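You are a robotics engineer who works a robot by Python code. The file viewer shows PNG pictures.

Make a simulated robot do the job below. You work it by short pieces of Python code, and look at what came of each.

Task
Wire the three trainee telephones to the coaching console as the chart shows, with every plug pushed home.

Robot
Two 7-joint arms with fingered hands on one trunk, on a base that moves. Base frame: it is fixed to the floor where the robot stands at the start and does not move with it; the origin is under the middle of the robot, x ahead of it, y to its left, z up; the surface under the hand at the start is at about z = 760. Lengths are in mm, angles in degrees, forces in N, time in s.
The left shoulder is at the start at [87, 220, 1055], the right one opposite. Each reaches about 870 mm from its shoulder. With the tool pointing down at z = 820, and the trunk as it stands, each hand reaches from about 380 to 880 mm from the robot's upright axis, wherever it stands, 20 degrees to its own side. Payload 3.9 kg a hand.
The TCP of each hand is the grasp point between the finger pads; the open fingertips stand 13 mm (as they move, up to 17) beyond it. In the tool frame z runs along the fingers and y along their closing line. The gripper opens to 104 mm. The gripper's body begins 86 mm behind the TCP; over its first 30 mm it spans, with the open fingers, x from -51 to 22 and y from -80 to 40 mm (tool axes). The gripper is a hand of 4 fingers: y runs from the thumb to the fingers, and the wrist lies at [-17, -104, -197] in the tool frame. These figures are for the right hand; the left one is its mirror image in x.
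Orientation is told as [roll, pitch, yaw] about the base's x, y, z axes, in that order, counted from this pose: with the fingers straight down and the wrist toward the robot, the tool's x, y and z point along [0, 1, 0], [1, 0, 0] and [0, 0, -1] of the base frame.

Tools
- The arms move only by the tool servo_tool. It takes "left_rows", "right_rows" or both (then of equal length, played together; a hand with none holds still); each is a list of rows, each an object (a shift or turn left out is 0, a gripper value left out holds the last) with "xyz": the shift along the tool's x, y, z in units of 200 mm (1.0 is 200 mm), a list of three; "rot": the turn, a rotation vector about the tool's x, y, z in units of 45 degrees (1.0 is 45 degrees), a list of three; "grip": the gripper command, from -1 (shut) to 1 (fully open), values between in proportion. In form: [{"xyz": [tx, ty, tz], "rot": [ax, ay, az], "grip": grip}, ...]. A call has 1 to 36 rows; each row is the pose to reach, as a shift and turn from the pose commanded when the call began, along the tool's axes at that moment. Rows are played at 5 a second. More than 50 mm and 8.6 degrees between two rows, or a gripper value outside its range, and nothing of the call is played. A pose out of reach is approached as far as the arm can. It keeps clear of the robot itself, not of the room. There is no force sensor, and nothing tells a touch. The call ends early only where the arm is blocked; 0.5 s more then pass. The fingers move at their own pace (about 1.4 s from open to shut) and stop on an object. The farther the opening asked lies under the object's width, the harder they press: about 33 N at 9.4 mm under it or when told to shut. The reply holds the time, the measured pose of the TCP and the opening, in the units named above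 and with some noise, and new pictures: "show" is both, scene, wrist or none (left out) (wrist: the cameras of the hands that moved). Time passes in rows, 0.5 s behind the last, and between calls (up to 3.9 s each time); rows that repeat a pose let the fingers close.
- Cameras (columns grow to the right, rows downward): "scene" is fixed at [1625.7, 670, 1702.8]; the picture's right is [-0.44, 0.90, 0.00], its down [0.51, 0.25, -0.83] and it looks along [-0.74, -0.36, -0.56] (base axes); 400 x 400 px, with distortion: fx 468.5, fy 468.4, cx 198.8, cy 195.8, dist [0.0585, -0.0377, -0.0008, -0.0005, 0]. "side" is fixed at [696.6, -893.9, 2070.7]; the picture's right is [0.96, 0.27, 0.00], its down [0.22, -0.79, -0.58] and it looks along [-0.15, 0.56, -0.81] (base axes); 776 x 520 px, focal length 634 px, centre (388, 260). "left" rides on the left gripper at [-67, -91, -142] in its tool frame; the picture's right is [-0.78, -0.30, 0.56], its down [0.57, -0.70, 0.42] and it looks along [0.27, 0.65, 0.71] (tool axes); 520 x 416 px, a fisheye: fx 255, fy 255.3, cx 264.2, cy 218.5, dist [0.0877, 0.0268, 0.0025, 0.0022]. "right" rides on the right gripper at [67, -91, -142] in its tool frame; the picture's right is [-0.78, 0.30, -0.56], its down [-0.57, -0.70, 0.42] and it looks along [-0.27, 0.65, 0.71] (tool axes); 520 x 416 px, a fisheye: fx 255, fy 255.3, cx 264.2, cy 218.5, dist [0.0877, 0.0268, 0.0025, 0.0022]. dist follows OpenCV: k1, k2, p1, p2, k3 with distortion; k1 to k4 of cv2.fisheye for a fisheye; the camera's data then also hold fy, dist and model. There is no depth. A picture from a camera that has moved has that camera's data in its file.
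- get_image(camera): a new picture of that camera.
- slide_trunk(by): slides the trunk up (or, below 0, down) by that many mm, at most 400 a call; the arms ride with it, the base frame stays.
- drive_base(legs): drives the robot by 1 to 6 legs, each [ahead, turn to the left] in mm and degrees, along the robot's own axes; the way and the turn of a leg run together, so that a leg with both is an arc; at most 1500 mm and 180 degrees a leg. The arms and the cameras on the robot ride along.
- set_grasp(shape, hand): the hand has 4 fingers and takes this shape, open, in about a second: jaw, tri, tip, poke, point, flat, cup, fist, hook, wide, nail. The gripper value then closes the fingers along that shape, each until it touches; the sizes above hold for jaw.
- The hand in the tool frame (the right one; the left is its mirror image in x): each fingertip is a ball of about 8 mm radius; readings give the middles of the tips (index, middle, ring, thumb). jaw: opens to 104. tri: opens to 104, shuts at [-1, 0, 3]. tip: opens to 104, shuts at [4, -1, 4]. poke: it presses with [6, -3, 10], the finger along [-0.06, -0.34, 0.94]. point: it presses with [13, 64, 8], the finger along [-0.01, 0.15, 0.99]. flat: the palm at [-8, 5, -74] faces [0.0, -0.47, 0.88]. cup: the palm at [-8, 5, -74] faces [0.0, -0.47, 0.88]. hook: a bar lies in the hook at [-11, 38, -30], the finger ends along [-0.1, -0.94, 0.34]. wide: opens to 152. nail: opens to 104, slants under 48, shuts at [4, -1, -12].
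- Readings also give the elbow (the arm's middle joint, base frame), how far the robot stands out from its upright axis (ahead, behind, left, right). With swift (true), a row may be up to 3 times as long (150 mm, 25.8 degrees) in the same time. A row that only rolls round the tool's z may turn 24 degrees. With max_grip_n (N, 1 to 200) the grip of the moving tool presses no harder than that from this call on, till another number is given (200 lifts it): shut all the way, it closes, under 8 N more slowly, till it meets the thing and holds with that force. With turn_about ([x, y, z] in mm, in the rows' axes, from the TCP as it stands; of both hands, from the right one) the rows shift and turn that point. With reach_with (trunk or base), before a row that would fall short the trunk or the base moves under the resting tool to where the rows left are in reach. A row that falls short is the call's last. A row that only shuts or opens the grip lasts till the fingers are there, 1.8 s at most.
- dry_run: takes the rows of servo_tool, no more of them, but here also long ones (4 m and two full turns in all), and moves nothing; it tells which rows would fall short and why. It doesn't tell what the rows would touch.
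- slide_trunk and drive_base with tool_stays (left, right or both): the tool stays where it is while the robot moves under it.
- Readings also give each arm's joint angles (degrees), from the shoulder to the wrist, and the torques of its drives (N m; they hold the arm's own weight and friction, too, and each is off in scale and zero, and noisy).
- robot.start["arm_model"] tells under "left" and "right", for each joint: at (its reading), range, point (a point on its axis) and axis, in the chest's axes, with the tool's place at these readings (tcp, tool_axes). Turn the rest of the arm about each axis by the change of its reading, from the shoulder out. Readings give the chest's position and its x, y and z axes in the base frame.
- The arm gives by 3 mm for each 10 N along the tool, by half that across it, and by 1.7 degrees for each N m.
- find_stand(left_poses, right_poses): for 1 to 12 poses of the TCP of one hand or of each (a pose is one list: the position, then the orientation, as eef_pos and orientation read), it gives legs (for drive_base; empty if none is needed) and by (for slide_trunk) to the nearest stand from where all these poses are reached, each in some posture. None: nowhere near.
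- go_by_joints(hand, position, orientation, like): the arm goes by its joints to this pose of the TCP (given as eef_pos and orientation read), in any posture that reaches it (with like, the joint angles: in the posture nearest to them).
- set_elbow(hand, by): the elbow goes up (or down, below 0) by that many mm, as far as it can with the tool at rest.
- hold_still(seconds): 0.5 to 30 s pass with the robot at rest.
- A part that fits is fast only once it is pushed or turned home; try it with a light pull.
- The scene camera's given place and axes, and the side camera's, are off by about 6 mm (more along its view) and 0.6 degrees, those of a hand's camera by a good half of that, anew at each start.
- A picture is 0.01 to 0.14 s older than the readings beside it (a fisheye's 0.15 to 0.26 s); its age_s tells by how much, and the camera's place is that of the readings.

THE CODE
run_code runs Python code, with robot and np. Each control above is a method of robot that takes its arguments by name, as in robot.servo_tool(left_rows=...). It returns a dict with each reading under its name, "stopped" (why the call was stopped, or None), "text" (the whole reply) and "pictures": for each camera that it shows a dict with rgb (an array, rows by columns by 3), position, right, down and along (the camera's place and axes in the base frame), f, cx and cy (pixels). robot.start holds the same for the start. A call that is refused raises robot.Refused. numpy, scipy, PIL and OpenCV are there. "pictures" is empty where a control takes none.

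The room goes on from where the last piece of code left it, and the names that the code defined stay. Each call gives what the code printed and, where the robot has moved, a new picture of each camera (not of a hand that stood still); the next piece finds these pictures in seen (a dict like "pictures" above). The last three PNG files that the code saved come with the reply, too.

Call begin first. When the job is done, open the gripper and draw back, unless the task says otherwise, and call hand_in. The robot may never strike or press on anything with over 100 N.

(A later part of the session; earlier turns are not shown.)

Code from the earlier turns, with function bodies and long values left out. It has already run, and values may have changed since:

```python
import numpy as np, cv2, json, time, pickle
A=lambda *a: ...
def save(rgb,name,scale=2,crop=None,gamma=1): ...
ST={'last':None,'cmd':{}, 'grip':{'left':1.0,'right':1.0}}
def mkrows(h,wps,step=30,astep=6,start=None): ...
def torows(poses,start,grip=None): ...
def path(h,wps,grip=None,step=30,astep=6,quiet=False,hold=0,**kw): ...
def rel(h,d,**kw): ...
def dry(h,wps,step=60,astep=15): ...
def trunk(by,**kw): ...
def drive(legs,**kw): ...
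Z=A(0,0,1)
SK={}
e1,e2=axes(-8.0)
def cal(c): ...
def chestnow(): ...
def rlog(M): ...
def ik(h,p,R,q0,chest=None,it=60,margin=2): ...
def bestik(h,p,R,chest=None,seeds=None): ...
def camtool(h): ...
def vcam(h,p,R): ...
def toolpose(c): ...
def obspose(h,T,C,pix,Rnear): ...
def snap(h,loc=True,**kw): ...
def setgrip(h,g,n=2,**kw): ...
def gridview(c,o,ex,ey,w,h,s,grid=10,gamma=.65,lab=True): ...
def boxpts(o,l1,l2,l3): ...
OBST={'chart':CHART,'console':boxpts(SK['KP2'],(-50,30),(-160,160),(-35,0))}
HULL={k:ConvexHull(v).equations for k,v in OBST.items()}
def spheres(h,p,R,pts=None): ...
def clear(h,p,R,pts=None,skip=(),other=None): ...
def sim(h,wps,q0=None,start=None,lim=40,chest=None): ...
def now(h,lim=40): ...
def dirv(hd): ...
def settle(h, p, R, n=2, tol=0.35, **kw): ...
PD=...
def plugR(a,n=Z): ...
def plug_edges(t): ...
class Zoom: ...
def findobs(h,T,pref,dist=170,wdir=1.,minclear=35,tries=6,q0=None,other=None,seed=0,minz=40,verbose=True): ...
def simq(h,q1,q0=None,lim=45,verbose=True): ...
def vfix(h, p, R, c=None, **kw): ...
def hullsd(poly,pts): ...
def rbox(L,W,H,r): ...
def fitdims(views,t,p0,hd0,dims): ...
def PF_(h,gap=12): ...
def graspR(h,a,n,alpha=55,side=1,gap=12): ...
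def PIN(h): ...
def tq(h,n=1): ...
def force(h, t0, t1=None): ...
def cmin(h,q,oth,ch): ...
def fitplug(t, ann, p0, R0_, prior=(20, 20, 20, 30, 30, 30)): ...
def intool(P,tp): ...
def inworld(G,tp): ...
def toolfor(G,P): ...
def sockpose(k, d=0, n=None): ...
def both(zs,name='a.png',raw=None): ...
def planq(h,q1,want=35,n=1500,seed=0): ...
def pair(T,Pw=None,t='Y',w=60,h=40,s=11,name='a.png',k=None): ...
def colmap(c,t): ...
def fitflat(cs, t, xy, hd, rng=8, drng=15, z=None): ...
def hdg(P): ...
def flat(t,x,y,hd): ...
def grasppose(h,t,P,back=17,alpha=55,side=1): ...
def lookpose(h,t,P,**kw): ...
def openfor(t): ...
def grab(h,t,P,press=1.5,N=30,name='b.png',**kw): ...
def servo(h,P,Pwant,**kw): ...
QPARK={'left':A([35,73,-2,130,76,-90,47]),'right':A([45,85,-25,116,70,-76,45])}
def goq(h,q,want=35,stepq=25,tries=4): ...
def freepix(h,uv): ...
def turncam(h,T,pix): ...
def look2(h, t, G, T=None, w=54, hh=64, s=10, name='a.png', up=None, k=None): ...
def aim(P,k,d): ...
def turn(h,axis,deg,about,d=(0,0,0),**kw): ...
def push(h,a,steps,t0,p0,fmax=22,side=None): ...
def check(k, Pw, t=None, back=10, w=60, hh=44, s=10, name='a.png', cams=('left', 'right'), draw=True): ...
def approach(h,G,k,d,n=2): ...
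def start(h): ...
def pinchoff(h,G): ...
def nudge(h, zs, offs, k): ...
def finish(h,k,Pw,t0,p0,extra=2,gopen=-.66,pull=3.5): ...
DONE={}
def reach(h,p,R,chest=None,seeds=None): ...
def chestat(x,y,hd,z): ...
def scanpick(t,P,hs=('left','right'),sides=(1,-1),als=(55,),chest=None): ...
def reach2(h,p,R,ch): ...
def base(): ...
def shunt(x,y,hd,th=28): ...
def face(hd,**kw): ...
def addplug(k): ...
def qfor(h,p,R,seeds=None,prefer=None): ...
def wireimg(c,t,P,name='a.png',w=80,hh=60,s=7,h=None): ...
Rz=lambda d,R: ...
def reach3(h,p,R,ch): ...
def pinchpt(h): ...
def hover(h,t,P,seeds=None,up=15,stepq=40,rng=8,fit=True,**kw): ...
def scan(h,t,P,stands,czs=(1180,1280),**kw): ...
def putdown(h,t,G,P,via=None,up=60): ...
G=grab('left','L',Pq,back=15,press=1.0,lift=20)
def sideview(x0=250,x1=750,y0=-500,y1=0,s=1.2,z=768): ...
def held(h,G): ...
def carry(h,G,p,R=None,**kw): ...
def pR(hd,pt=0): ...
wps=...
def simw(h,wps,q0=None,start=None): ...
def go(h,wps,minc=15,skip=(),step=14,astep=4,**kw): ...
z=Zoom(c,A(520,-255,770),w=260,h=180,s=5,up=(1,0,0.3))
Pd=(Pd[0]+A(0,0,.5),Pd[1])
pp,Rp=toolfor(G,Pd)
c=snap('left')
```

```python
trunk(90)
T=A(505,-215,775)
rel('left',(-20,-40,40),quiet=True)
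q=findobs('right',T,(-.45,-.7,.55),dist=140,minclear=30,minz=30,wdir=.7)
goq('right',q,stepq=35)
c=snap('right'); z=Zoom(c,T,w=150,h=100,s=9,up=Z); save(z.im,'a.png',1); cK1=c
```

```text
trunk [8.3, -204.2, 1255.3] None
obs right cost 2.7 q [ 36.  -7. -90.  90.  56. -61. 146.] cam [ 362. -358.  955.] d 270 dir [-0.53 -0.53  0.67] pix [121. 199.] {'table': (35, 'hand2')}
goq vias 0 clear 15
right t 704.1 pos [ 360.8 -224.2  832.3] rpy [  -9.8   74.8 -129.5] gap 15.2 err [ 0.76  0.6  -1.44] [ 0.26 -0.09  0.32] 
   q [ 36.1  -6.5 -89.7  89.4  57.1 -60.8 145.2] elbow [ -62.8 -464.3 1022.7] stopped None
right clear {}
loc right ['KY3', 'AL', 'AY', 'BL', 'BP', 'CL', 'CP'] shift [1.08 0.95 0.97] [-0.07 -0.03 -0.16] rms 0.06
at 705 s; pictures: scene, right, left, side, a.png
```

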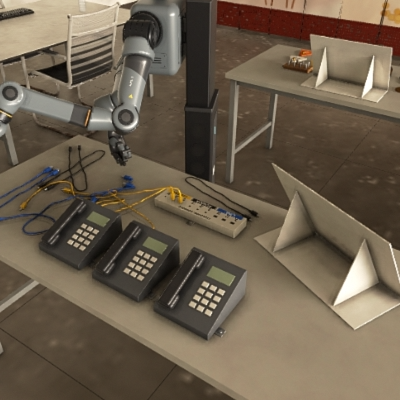

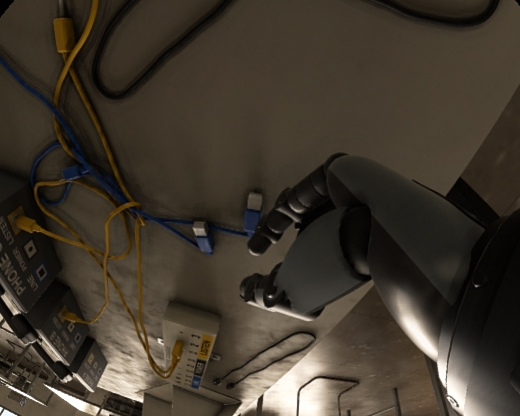

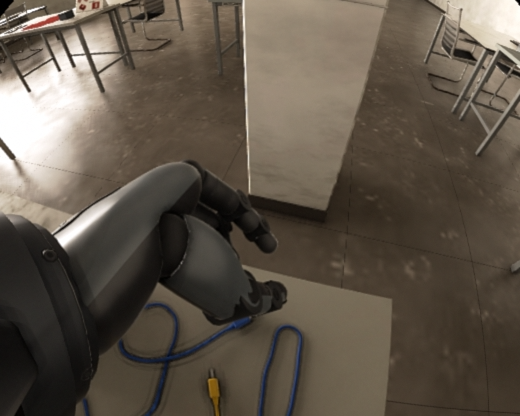

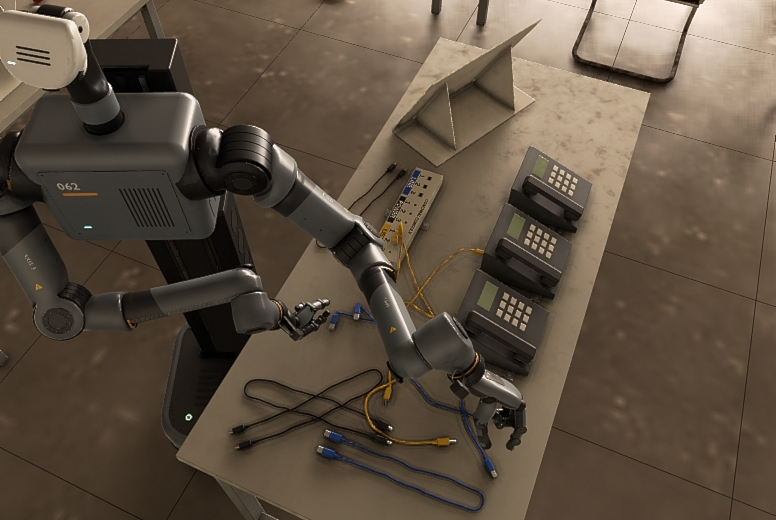

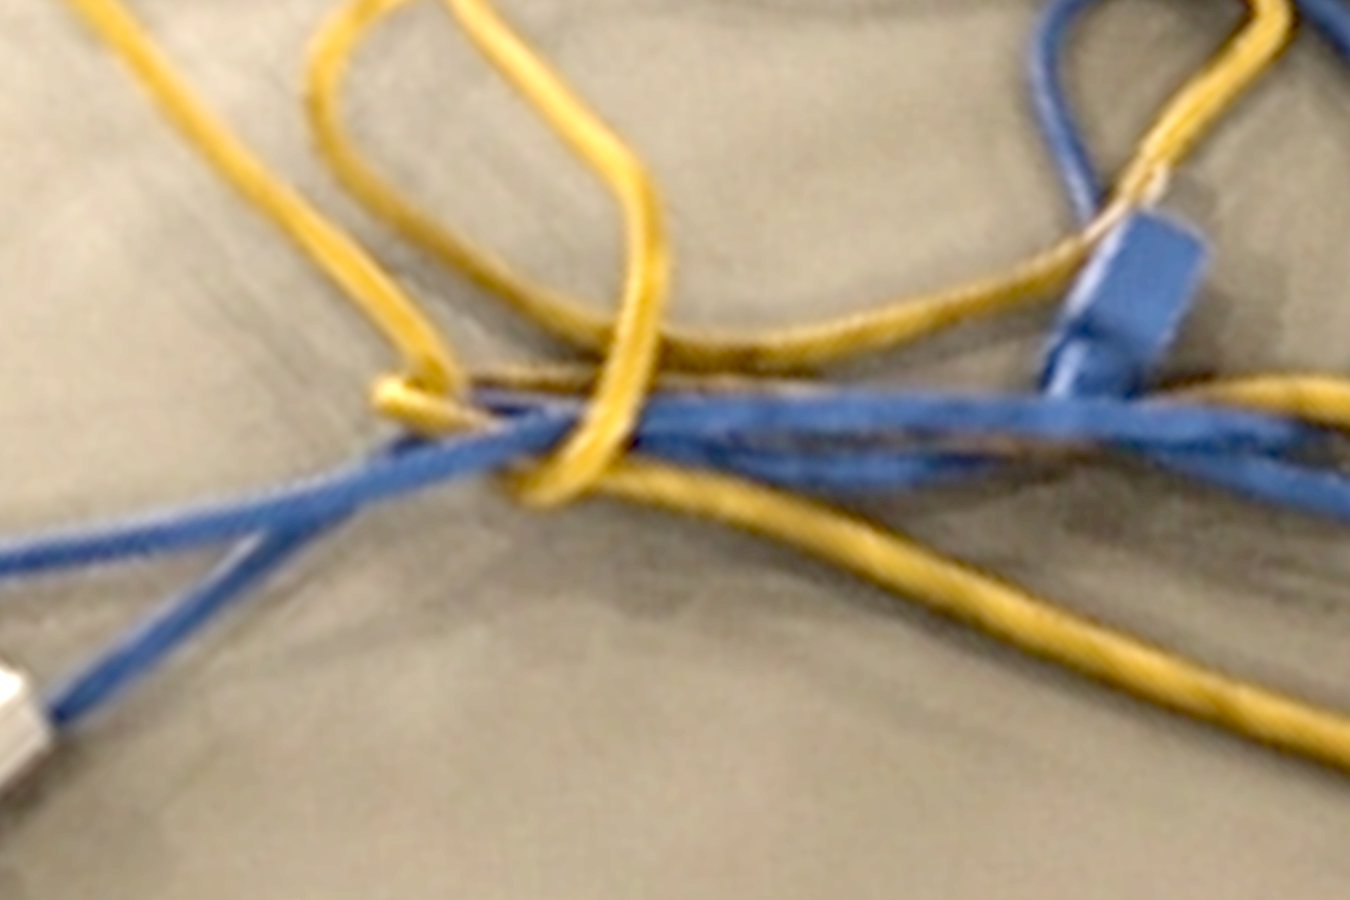

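```python
goq('right',QPARK['right'],stepq=40)
go('left',[(A(620,-360,1000),None)],step=25)
drive([[-70,0]])
def sockgrasp(h,k,back=17,alpha=55,up=1.5,n=None,d=0):
    P=sockpose(k,d,n); t=k[1]; R=graspR(h,P[1][:,0],P[1][:,2],alpha,1,PD[t]['W']-3)
    return P[0]-P[1][:,0]*back+P[1][:,2]*up-R@PIN(h),R
p,R=sockgrasp('left','BY')
b=base()
for hd in (-60,-45,-30,-15): print(hd,reach3('left',p,R,chestat(b[0],b[1],hd,1255)))
for hh in (-90,-120,-140):
    print('lay',hh); scan('left','Y',flat('Y',300,-335,hh),[(b[0],b[1],hd) for hd in (-45,-60,-75,-90)],czs=(1255,1350))
```

```text
goq vias 1 clear 19
right t 710.2 pos [-130.4 -871.8 1209. ] rpy [ -0.2  -4.  -75.9] gap 15.2 err [-0.21 -0.92 -0.29] [-0.15 -0.14 -0.08] 
   q [ 43.5  83.8 -23.4 115.9  68.9 -76.5  44.7] elbow [-408.5 -527.  1274. ] stopped None
right clear {}
sim left err 0 margin 4 [-33.  17.  27. 140.   4. -82.  95.] {}
left t 712.5 pos [ 620.5 -359.  1001.7] rpy [-34.6   6.9  24. ] gap 23.0 err [0.5 1.  1.7] [-0.1  -0.26 -0.48] 
   q [-32.7  16.8  28.  140.9   4.3 -82.   94.6] elbow [ 284.4  -41.9 1014.3] stopped None
base [-15.8, -137.8, -73.3] None
-60 [(33, [-23, 101, -50, 109, 38, -58, -138]), (38, [15, 102, -80, 94, -126, 53, 23])]
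-45 [(31, [-11, 11, 19, 93, -28, -81, 141]), (36, [53, 89, -105, 91, -127, 62, 17])]
-30 [(30, [2, 11, 4, 84, -31, -83, 142]), (37, [64, 71, -106, 83, -127, 68, 11])]
-15 [(27, [16, 8, -11, 71, -31, -82, 145]), (39, [71, 49, -106, 69, -125, 69, 3])]
lay -90
left {'table': (13, 'hand11')}
  [-16.0, -138.0, -45.0] 1255 [(32, [-27, 23, -51, 112, -49, -65, 138]), (28, [-38, 10, -43, 110, -57, -54, 128])]
  [-16.0, -138.0, -45.0] 1350 [(26, [-35, 3, -35, 89, -67, -41, 140]), (22, [-22, 22, -39, 107, 142, 57, -50])]
  [-16.0, -138.0, -60.0] 1255 [(24, [-40, 24, -43, 116, -53, -64, 147]), (15, [-51, 5, -33, 114, -62, -49, 134])]
  [-16.0, -138.0, -60.0] 1350 [(16, [-38, 14, -36, 94, -63, -50, 155]), (23, [-30, 27, -34, 112, 140, 61, -39])]
  [-16.0, -138.0, -75.0] 1255 [(13, [-52, 24, -35, 119, -57, -63, 157]), (9, [-44, 40, -27, 135, 146, 75, -31])]
  [-16.0, -138.0, -75.0] 1350 [(9, [-49, 8, -25, 97, -68, -47, 163]), (23, [-38, 32, -31, 115, 140, 66, -25])]
  [-16.0, -138.0, -90.0] 1255 [(-1, None), (8, [59, 40, -138, 126, -153, 97, 72])]
  [-16.0, -138.0, -90.0] 1350 [(-1, None), (21, [-44, 37, -30, 116, 142, 71, -9])]
lay -120
left {'table': (13, 'hand11')}
  [-16.0, -138.0, -45.0] 1255 [(26, [-35, 21, -37, 118, -26, -39, 90]), (26, [-36, 18, -35, 118, -25, -39, 86])]
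  [-16.0, -138.0, -45.0] 1350 [(42, [-20, 32, -48, 95, -43, -31, 129]), (27, [-35, 5, -28, 97, -27, -23, 79])]
  [-16.0, -138.0, -60.0] 1255 [(23, [-33, 51, -44, 120, -42, -45, 142]), (15, [-51, 12, -25, 121, -30, -31, 90])]
  [-16.0, -138.0, -60.0] 1350 [(30, [-35, 30, -35, 98, -54, -28, 140]), (19, [-46, -3, -16, 101, -26, -17, 76])]
  [-16.0, -138.0, -75.0] 1255 [(11, [-54, 45, -29, 120, -53, -40, 152]), (8, [-38, 69, -32, 135, 154, 57, -27])]
  [-16.0, -138.0, -75.0] 1350 [(16, [-50, 22, -21, 98, -68, -22, 153]), (19, [-33, 54, -37, 116, 145, 47, -28])]
  [-16.0, -138.0, -90.0] 1255 [(-1, None), (7, [-42, 78, -40, 137, 145, 67, -3])]
  [-16.0, -138.0, -90.0] 1350 [(3, [-61, -20, 2, 105, -15, -6, 71]), (25, [-40, 58, -40, 117, 138, 56, -7])]
lay -140
left {'table': (13, 'hand11')}
  [-16.0, -138.0, -45.0] 1255 [(26, [-3, 60, -63, 117, -20, -32, 121]), (24, [-23, 40, -41, 120, -2, -35, 79])]
  [-16.0, -138.0, -45.0] 1350 [(48, [-10, 42, -54, 95, -26, -20, 112]), (44, [-22, 28, -39, 99, -1, -23, 69])]
  [-16.0, -138.0, -60.0] 1255 [(25, [-28, 63, -44, 119, -36, -28, 136]), (20, [-44, 31, -24, 124, -4, -30, 73])]
  [-16.0, -138.0, -60.0] 1350 [(38, [-28, 43, -39, 96, -46, -16, 134]), (28, [-38, 20, -23, 104, 1, -20, 61])]
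  [-16.0, -138.0, -75.0] 1255 [(11, [-55, 51, -22, 118, -50, -20, 144]), (10, [-27, 84, -42, 134, 151, 42, -24])]
  [-16.0, -138.0, -75.0] 1350 [(18, [-48, 27, -17, 96, -62, -5, 138]), (21, [-25, 66, -45, 114, 143, 34, -27])]
  [-16.0, -138.0, -90.0] 1255 [(-1, None), (9, [-43, 87, -41, 135, 136, 53, -2])]
  [-16.0, -138.0, -90.0] 1350 [(5, [-61, 4, -4, 108, 15, -8, 49]), (25, [-41, 65, -39, 115, 129, 41, -9])]
at 714 s; pictures: scene, right, left, side
```

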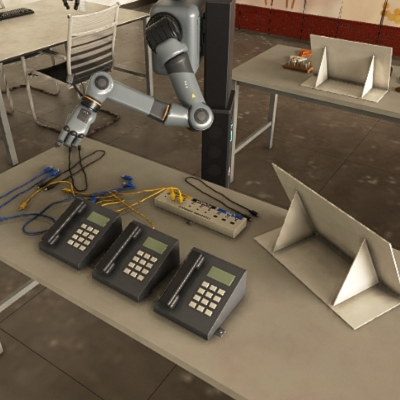

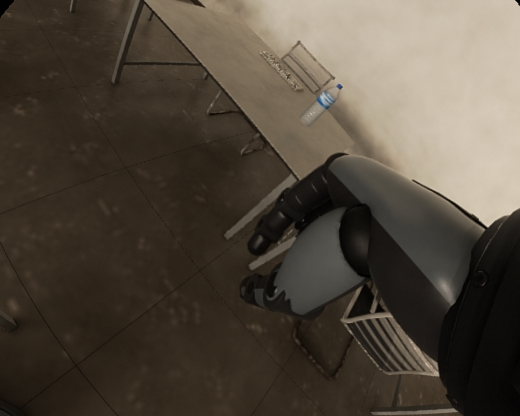

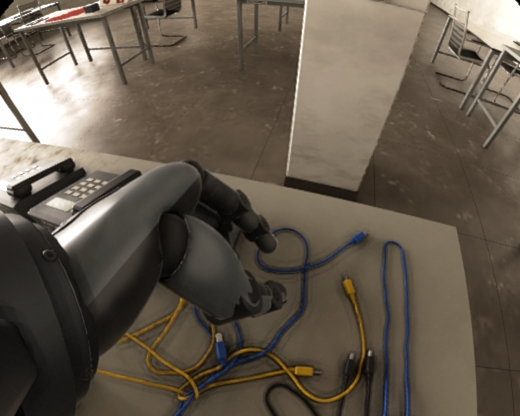

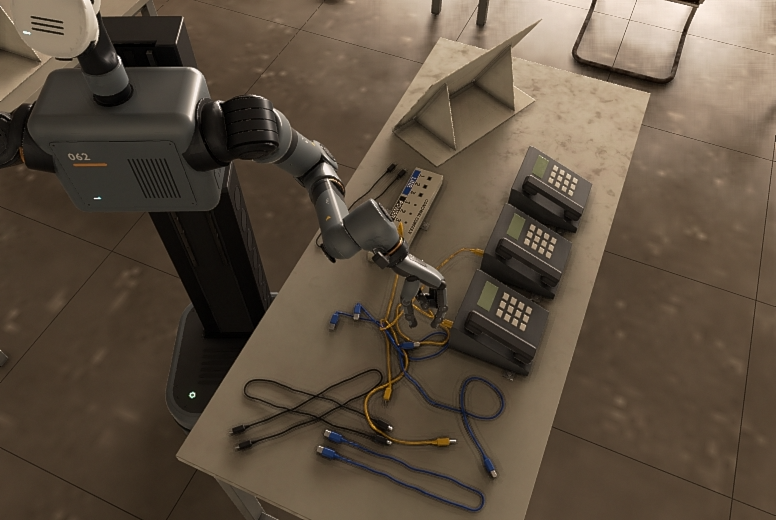

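```python
face(-42)
setgrip('left',-.6,n=2)
p,R=sockgrasp('left','BY')
q=qfor('left',p+A(0,0,90)-e1*40,R,seeds=[[-11,11,19,93,-28,-81,141]])
qq,e,m,pts=ik('left',p,R,q); print(np.round(qq),m,{k:v for k,v in clear('left',p,R,pts).items() if v[0]<60})
goq('left',q,stepq=35)
go('left',[(p+A(0,0,30)-e1*25,R)],skip=('plugBY','phoneB'))
c=snap('left'); z=wireimg(c,'Y',sockpose('BY',0),h='left',w=80,hh=60,s=9)
```

```text
base [-9.2, -136.3, -41.9] None
qfor [-11.   3.  21. 112. -34. -92. 127.] margin 23
[ -6.   6.  20.  92. -34. -80. 137.] 29.41550797630097 {'phoneB': (6, 'hand5'), 'hsB': (28, 'hand6'), 'phoneC': (33, 'hand7'), 'plugKY2': (31, 'hand16'), 'plugBY': (1, 'hand5'), 'plugKY1': (31, 'hand16'), 'table': (43, 'hand11')}
goq vias 0 clear 35
left t 719.1 pos [623.   55.8 890.9] rpy [-34.5   8.   98.2] gap 20.6 err [ 0.86  0.6  -1.27] [ 0.16 -0.19 -0.2 ] 
   q [-11.3   4.   20.  112.1 -33.5 -91.5 127.7] elbow [185.7  29.8 967.3] stopped None
left clear {}
sim left err 0 margin 26 [-11.   5.  19. 101. -33. -84. 134.] {'phoneB': (31, 'hand5'), 'plugKY2': (20, 'hand14'), 'plugBY': (15, 'hand0'), 'plugKY1': (20, 'hand14')}
left t 720.5 pos [638.6  51.7 832.2] rpy [-34.4   8.1  98.1] gap 20.6 err [ 1.14 -1.33  0.06] [ 0.05 -0.14 -0.3 ] 
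   q [-13.6  11.4  13.8 102.  -27.9 -86.7 139.7] elbow [196.3  59.4 973.3] stopped None
loc left ['KL1', 'KL2', 'KL3'] shift [ 0.37 -1.28 -0.38] [-0.    0.04 -0.01] rms 0.14
at 721 s; pictures: scene, right, left, side, a.png
```

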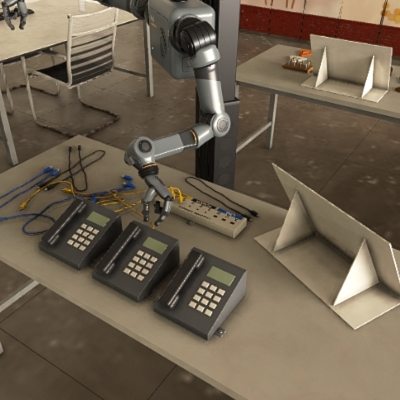

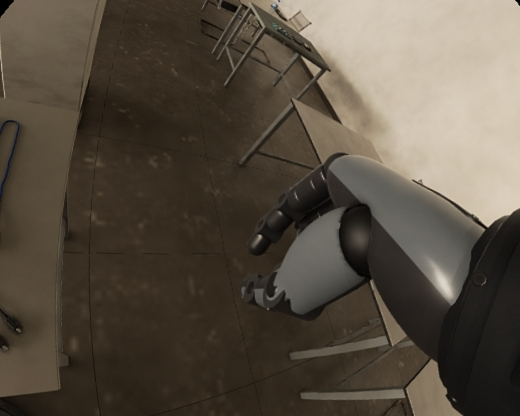

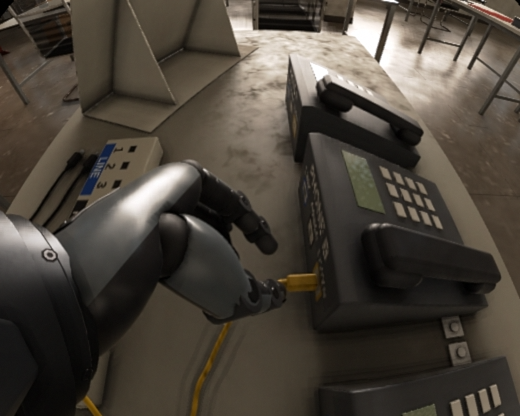

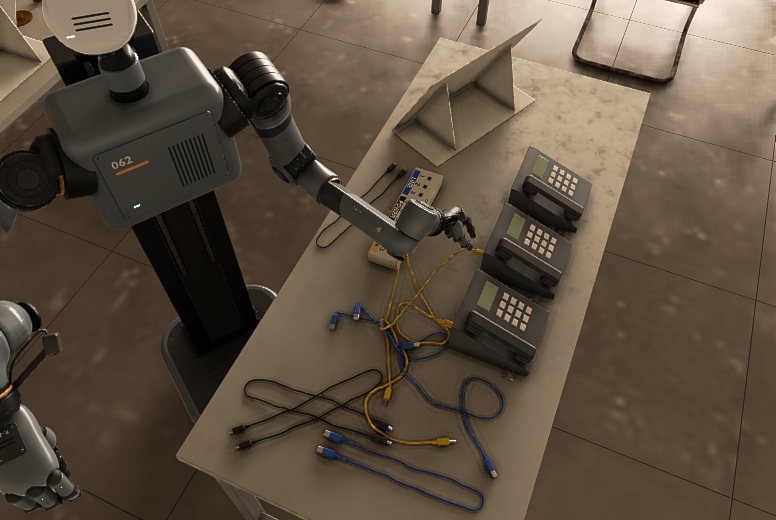

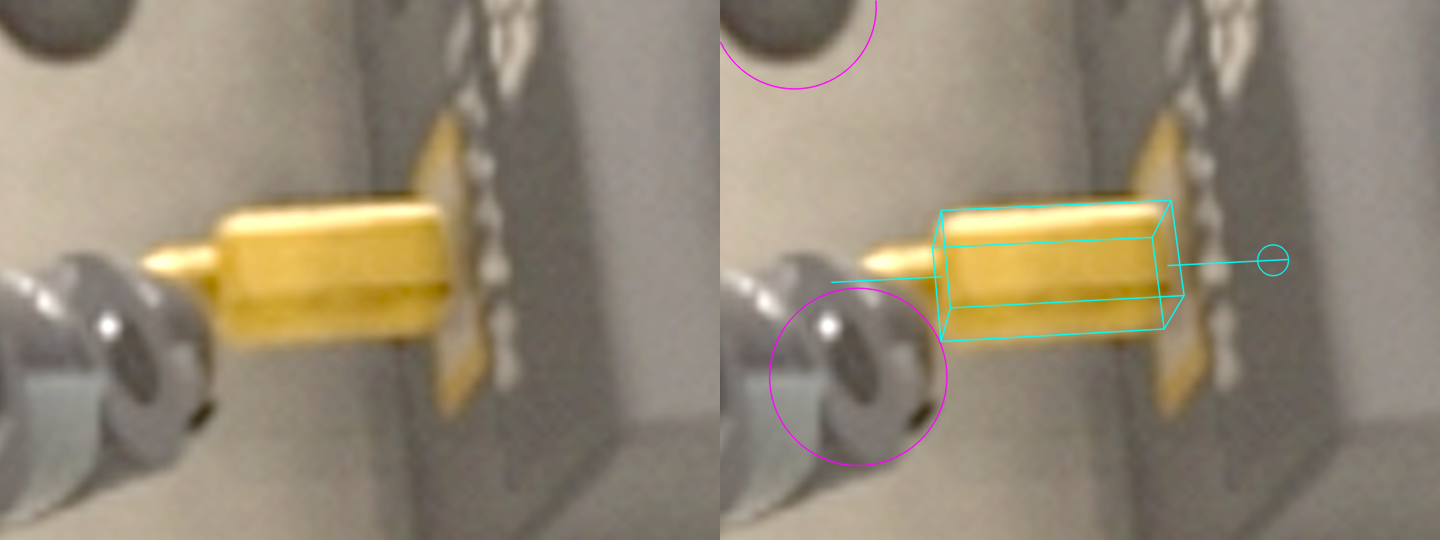

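```python
p,R=sockgrasp('left','BY',back=16,up=1)
vfix('left',p+A(0,0,18)-e1*3,R,c,step=8); vfix('left',p,R,step=4)
r=setgrip('left',-1,n=6,max_grip_n=8); print(r['left_finger_gap']); r=setgrip('left',-1,n=3,max_grip_n=30); print(r['left_finger_gap'])
c=snap('left'); G=intool(sockpose('BY',0),toolpose(c)); z0=Zoom(c,SK['BY']-e1*12,w=70,h=50,s=9).plug('Y',*sockpose('BY',0))
t0,p0=start('left'); push('left',-e1,[3,3,3,3,4],t0,p0,fmax=20)
c=snap('left'); P=inworld(G,toolpose(c)); z1=Zoom(c,P[0]-e1*5,w=70,h=50,s=9).plug('Y',*P); both([z0,z1])
```

```text
vfix d [ 21.09  -1.32 -13.95] [0.01 0.08 0.28]
vfix d [  2.88  -1.72 -17.12] [-0.16  0.13 -0.28]
6.1
3.9
loc left ['KL1', 'KL2', 'KL3', 'KP1', 'KP2'] shift [ 0.34 -1.74  0.54] [ 0.09 -0.02 -0.06] rms 0.05
cmd 3.0 meas 0.4 side [-0.  -0.1 -0.1] F [ 3. -0. -1.] gap 3.8
cmd 6.0 meas 3.0 side [-0.3 -2.3 -0.2] F [ 4. -1. -1.] gap 3.5
cmd 9.0 meas 6.3 side [-0.4 -2.7 -0.2] F [ 6. -1. -1.] gap 3.5
cmd 12.0 meas 13.1 side [-0.4 -3.   0.9] F [-5. -2. -0.] gap 3.4
cmd 16.0 meas 16.3 side [-0.3 -2.3  0.2] F [-4. -3. -1.] gap 3.4
loc left ['KL1', 'KL2', 'KL3', 'KP1'] shift [ 1.07 -1.36  0.99] [0.09 0.04 0.03] rms 0.07
at 733 s; pictures: scene, left, side, a.png
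```

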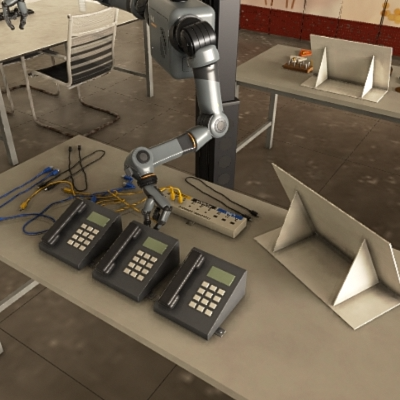

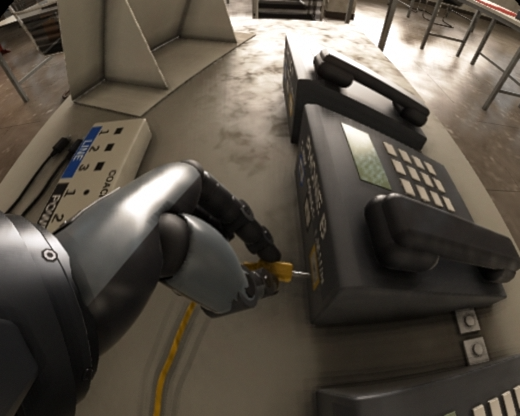

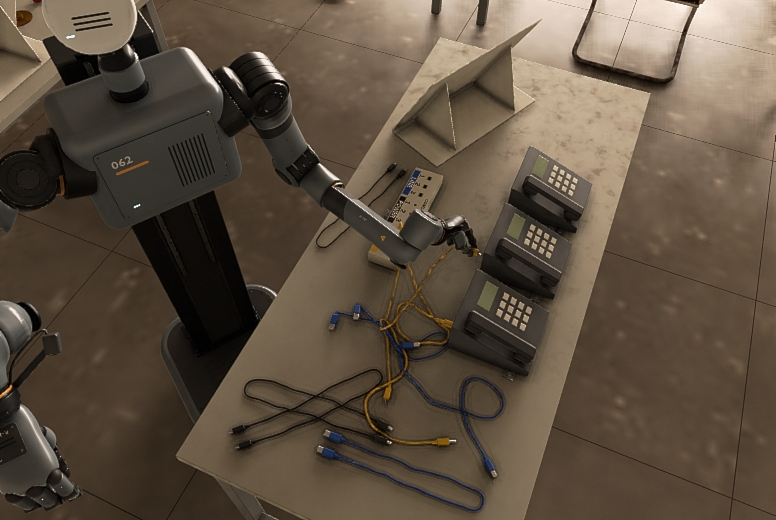

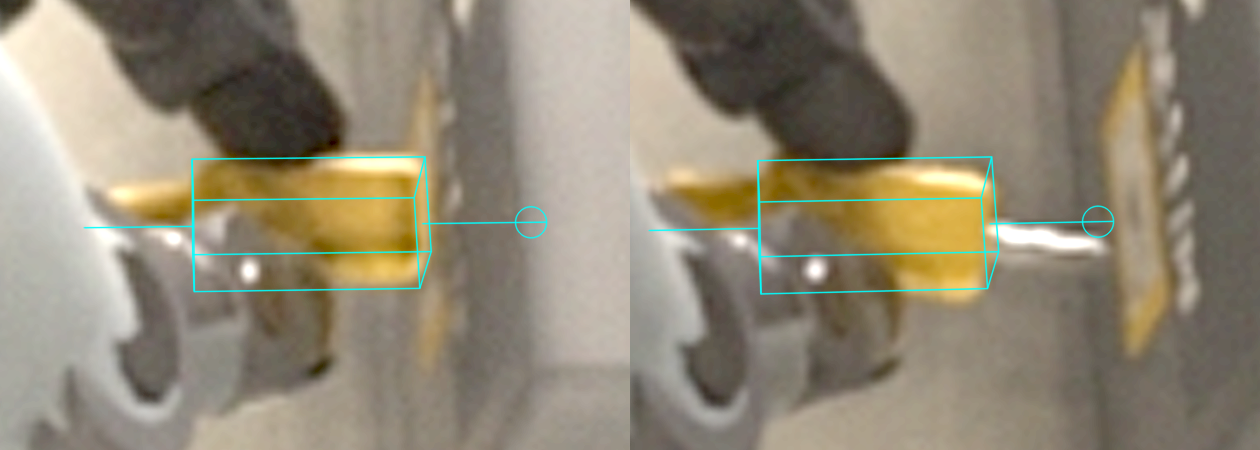

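```python
DONE.pop('BY'); HULL.pop('plugBY'); OBST.pop('plugBY')
w1=toolfor(G,(A(650,20,880),pR(-8))); w2=toolfor(G,(A(590,-130,960),pR(-35,0))); w3=toolfor(G,(A(520,-280,960),pR(-75,0)))
for w in (w1,w2,w3):
    print(reach3('left',*w,chestnow()))
w4=toolfor(G,(A(400,-370,900),pR(-110,0))); w5=toolfor(G,(A(290,-350,840),pR(-135,0)))
print(simw('left',[w1,w2,w3,w4,w5]))
print(simw('left',[w1,w2,w3]))
dry('left',[w1,w2,w3,w4,w5]);
```

```text
[(20, [19, 97, -67, 123, 41, -82, -151]), (36, [46, 97, -83, 108, -128, 78, 13])]
[(17, [-11, 0, -1, 127, -40, -97, 113]), (15, [53, 97, -74, 129, -132, 88, 2])]
[(11, [-13, 12, -19, 132, -24, -88, 102]), (12, [-13, 8, -18, 132, -27, -87, 98])]
(array([-18.64,  38.9 , -45.84, 129.9 ,  -7.74, -50.05,  85.41]), np.float64(5.187220726814696e-13), 11.249977205093671, {'chart': (205, 'hand13'), 'console': (61, 'hand13'), 'phoneA': (148, 'hand2'), 'hsA': (156, 'hand2'), 'phoneB': (27, 'hand5'), 'hsB': (41, 'hand5'), 'phoneC': (34, 'hand5'), 'hsC': (71, 'hand5'), 'plugKY2': (25, 'hand14'), 'plugCY': (104, 'hand5'), 'plugKY1': (25, 'hand14'), 'table': (69, 'hand11'), 'other': (329, 'upper/upper')})
(array([-12.84,  10.42, -18.88, 132.15, -25.14, -87.89, 100.01]), np.float64(5.187220726814696e-13), 11.846718885684538, {'chart': (205, 'hand13'), 'console': (61, 'hand13'), 'phoneA': (148, 'hand2'), 'hsA': (156, 'hand2'), 'phoneB': (27, 'hand5'), 'hsB': (41, 'hand5'), 'phoneC': (34, 'hand5'), 'hsC': (71, 'hand5'), 'plugKY2': (25, 'hand14'), 'plugCY': (104, 'hand5'), 'plugKY1': (25, 'hand14'), 'table': (69, 'hand11'), 'other': (329, 'upper/upper')})
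13 every row is in reach
left fingertips at the last pose, as now bent (base frame): [[307.0, -346.0, 841.0], [327.0, -302.0, 882.0], [333.0, -283.0, 878.0], [295.0, -330.0, 840.0]]
at 733 s; pictures: scene, side
```

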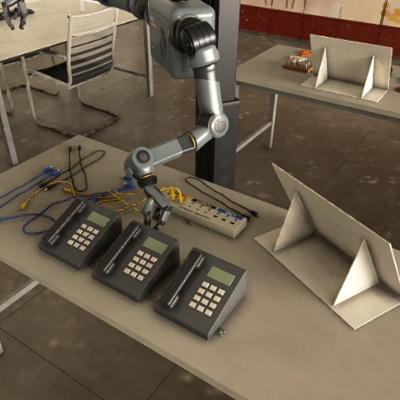

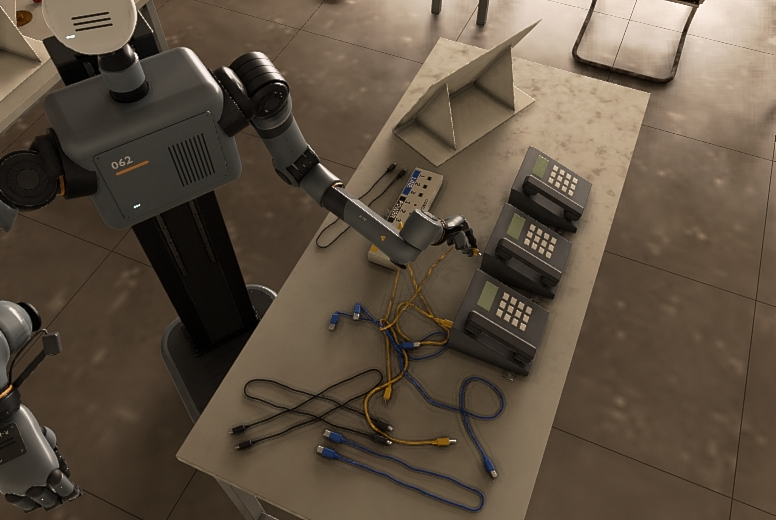

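```python
go('left',[w1],step=10,quiet=True); trunk(80)
w2=toolfor(G,(A(590,-130,1040),pR(-35,0))); w3=toolfor(G,(A(510,-300,1045),pR(-75,0))); w4=toolfor(G,(A(400,-400,960),pR(-110,0))); w5=toolfor(G,(A(300,-390,870),pR(-130,0)))
go('left',[w2,w3],step=14,quiet=True); i1=sideview(250,700,-500,-50,s=1.6)
go('left',[w4,w5],step=14); i2=sideview(250,700,-500,-50,s=1.6)
save(np.hstack([i1,i2]),'a.png',1)
c=snap('left'); save(c['rgb'],'b.png',2,gamma=.7)
```

```text
sim left err 0 margin 21 [ -9.   5.  16. 108. -34. -94. 132.] {'phoneB': (27, 'hand5'), 'phoneC': (34, 'hand5'), 'plugKY2': (25, 'hand14'), 'plugKY1': (25, 'hand14')}
trunk [-11.6, -136.9, 1335.7] None
sim left err 0 margin 13 [-10.   8. -21. 131. -28. -90. 101.] {}
sim left err 0 margin 13 [-11.  33. -51. 116. -15. -48.  97.] {}
left t 747.3 pos [ 311.5 -372.4  870.8] rpy [-33.8   8.2 -23.7] gap 3.0 err [-1.34  2.24 -0.58] [ 0.2  -0.01 -0.4 ] 
   q [-14.6  29.2 -47.6 115.7 -14.4 -47.2  90.4] elbow [ 224.7  112.  1076.7] stopped None
no sockets seen
at 748 s; pictures: scene, right, left, side, a.png, b.png
```

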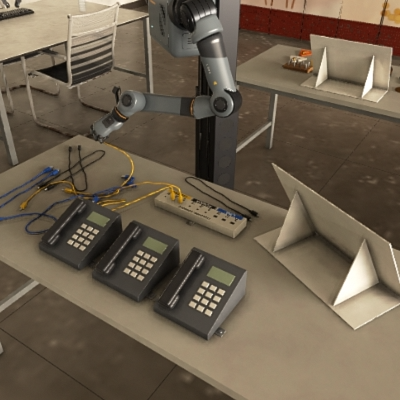

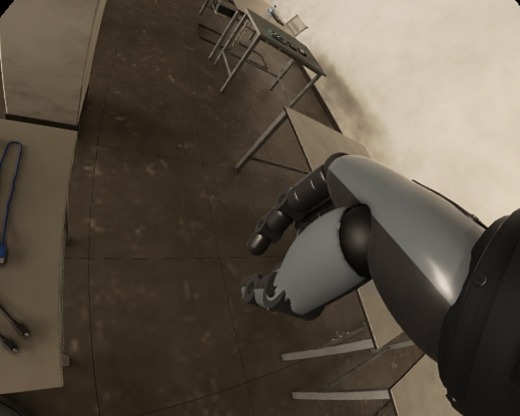

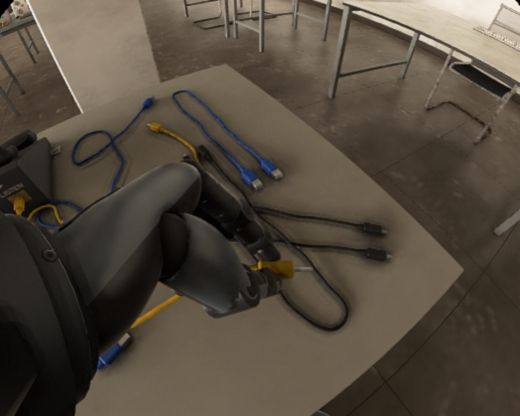

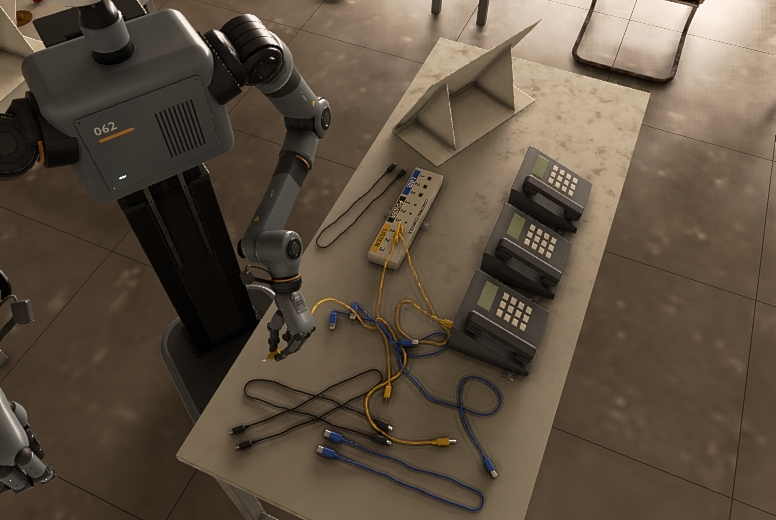

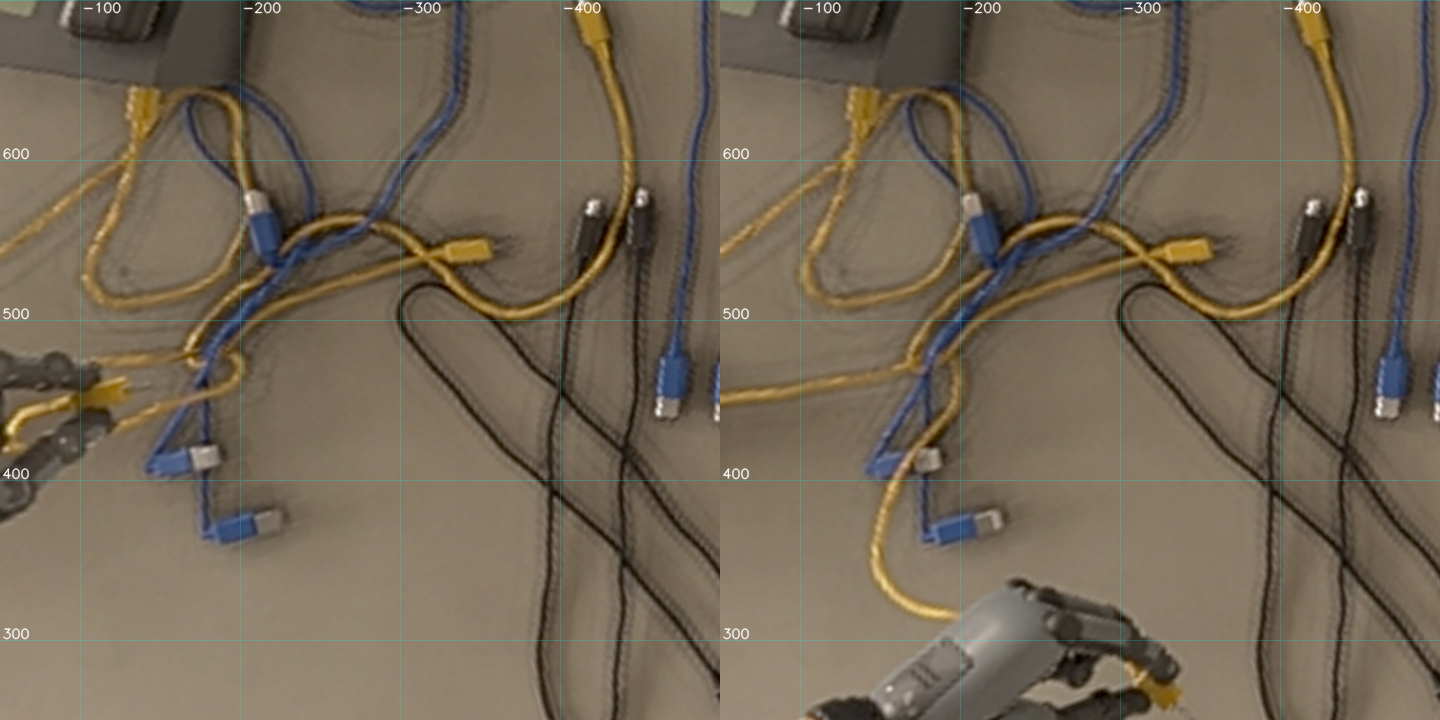

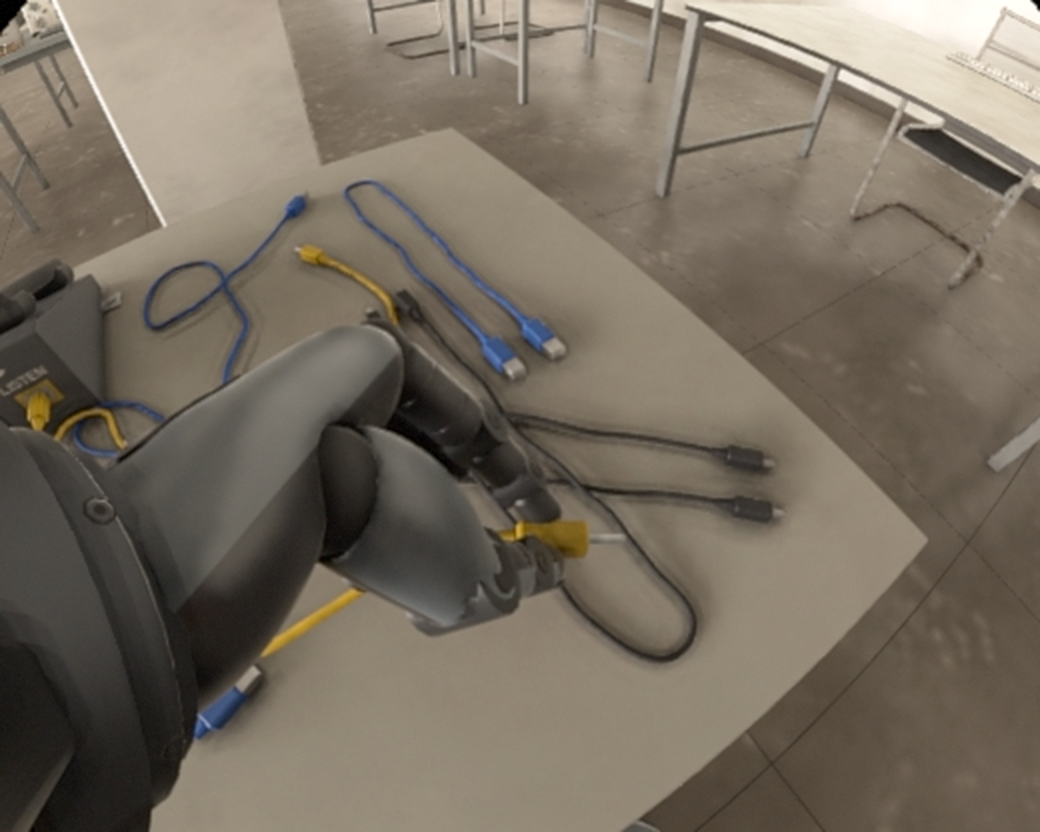

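```python
w6=toolfor(G,(A(370,-490,830),pR(-125,0))); w7=toolfor(G,(A(330,-450,800),pR(-150,0))); w8=toolfor(G,(A(280,-345,790),pR(-172,0)))
go('left',[w6,w7],step=10,quiet=True); i1=sideview(200,650,-550,-100,s=1.6)
go('left',[w8],step=10); i2=sideview(200,650,-550,-100,s=1.6)
save(np.hstack([i1,i2]),'a.png',1)
```

```text
sim left err 0 margin 33 [ 15.  36. -63.  92.  11. -29.  84.] {}
sim left err 0 margin 40 [ 17.  52. -75. 104.  30. -17.  59.] {'table': (33, 'hand11')}
left t 755.1 pos [ 298.8 -340.8  790.6] rpy [-33.9   8.1 -65.7] gap 3.2 err [-1.02  1.38 -0.78] [ 0.01 -0.1  -0.38] 
   q [ 16.8  51.8 -74.  104.   31.9 -18.1  57. ] elbow [ 388.5   78.2 1146.6] stopped None
at 755 s; pictures: scene, left, side, a.png
```

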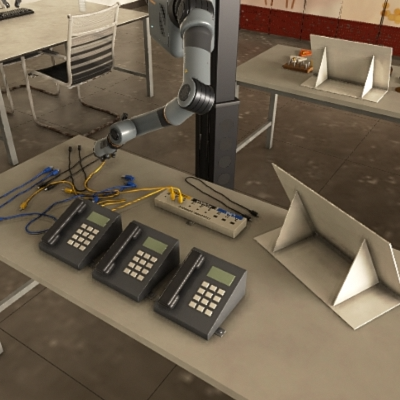

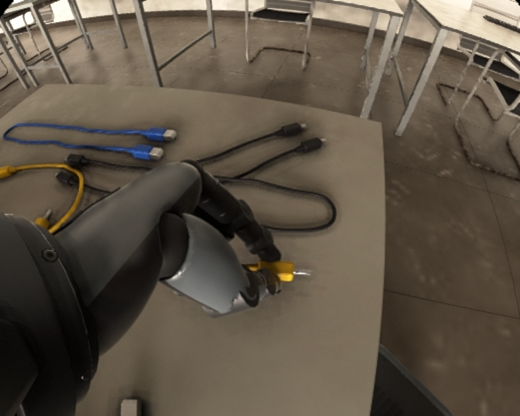

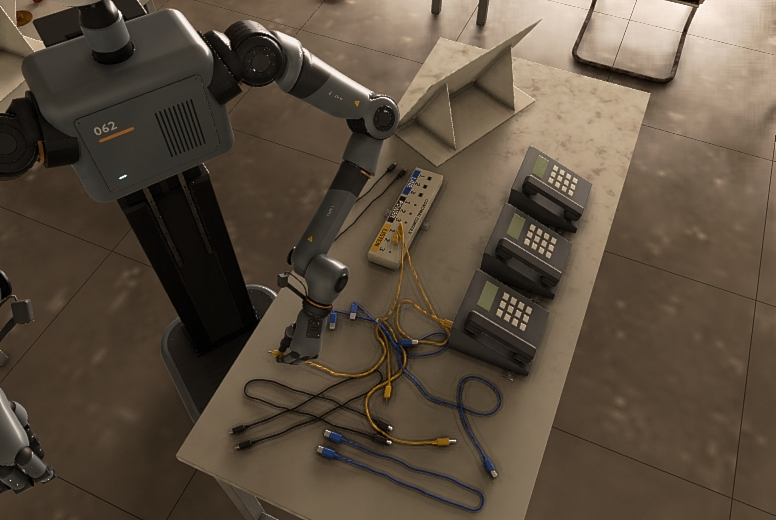

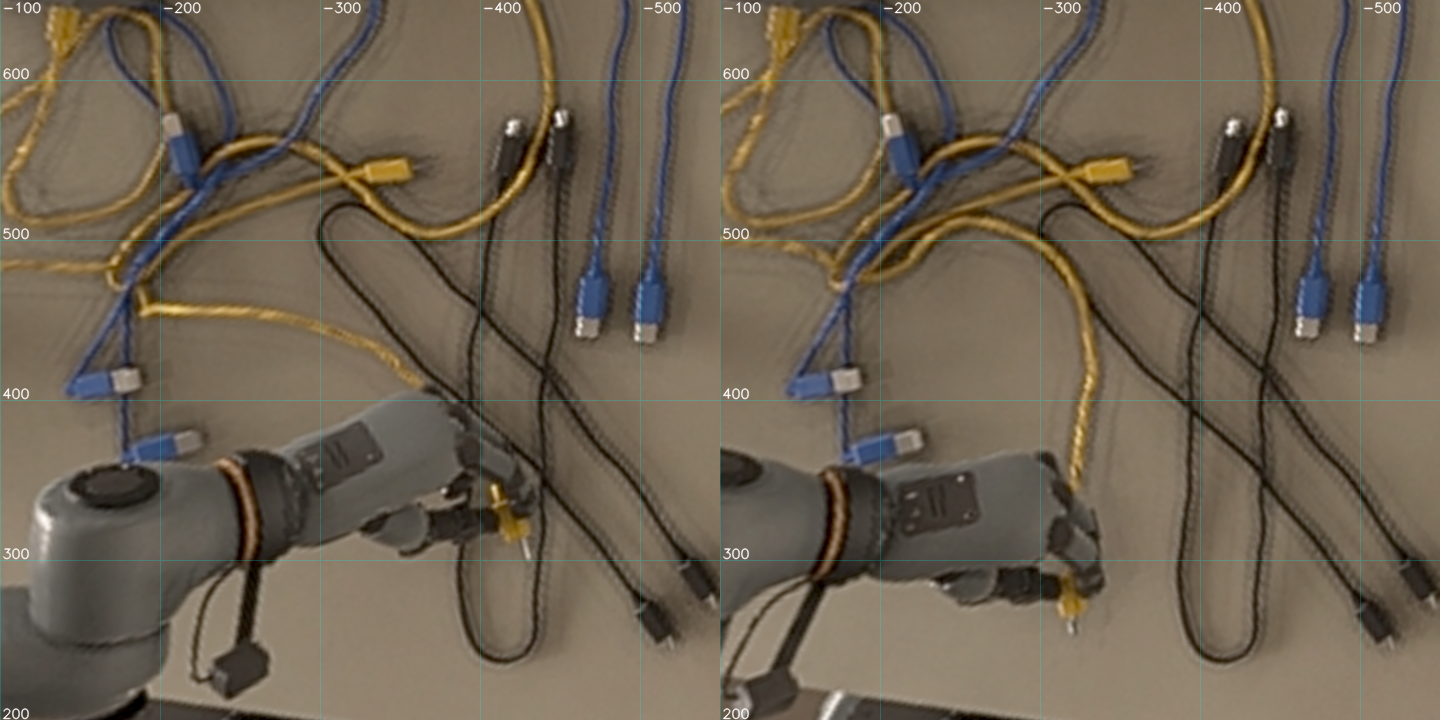

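```python
Pd=flat('Y',264,-346,-172); Pd=(Pd[0]+A(0,0,3),Pd[1]); pp,Rp=toolfor(G,Pd); print(pp+Rp@PIN('left'))
go('left',[(pp+A(0,0,8),Rp)],step=8,quiet=True)
vfix('left',pp+A(0,0,.5),Rp,step=3); setgrip('left',-.6,n=4)
rel('left',(0,0,30),step=8,quiet=True); rel('left',(0,0,70),quiet=True)
T=A(490,-205,775)
q=findobs('left',T,(-.35,.1,.93),dist=150,minclear=30,minz=40,wdir=.7)
goq('left',q,stepq=30)
c=snap('left'); z=Zoom(c,T,w=170,h=150,s=7,up=(1,0,0)); save(z.im,'a.png',1)
```

```text
[ 278.71 -344.56  772.01]
sim left err 0 margin 42 [ 14.  49. -73. 102.  28. -19.  58.] {'table': (22, 'hand11')}
vfix d [ 1.31 -0.4  -7.51] [-0.05  0.11  0.4 ]
obs left cost 0.1 q [ 15.  59. -61.  93.   3. -11.  21.] cam [ 437. -190.  919.] d 154 dir [-0.34  0.1   0.93] pix [447. 345.] {}
goq vias 0 clear 29
left t 763.7 pos [ 544.9 -304.3  819.6] rpy [ 23.3  -4.5 -98. ] gap 20.6 err [ 1.24  1.45 -0.08] [-0.04  0.01 -0.06] 
   q [ 15.4  59.4 -61.7  93.5   3.1 -11.3  21.5] elbow [ 404.6  100.3 1175.7] stopped None
left clear {}
no sockets seen
at 764 s; pictures: scene, left, side, a.png
```

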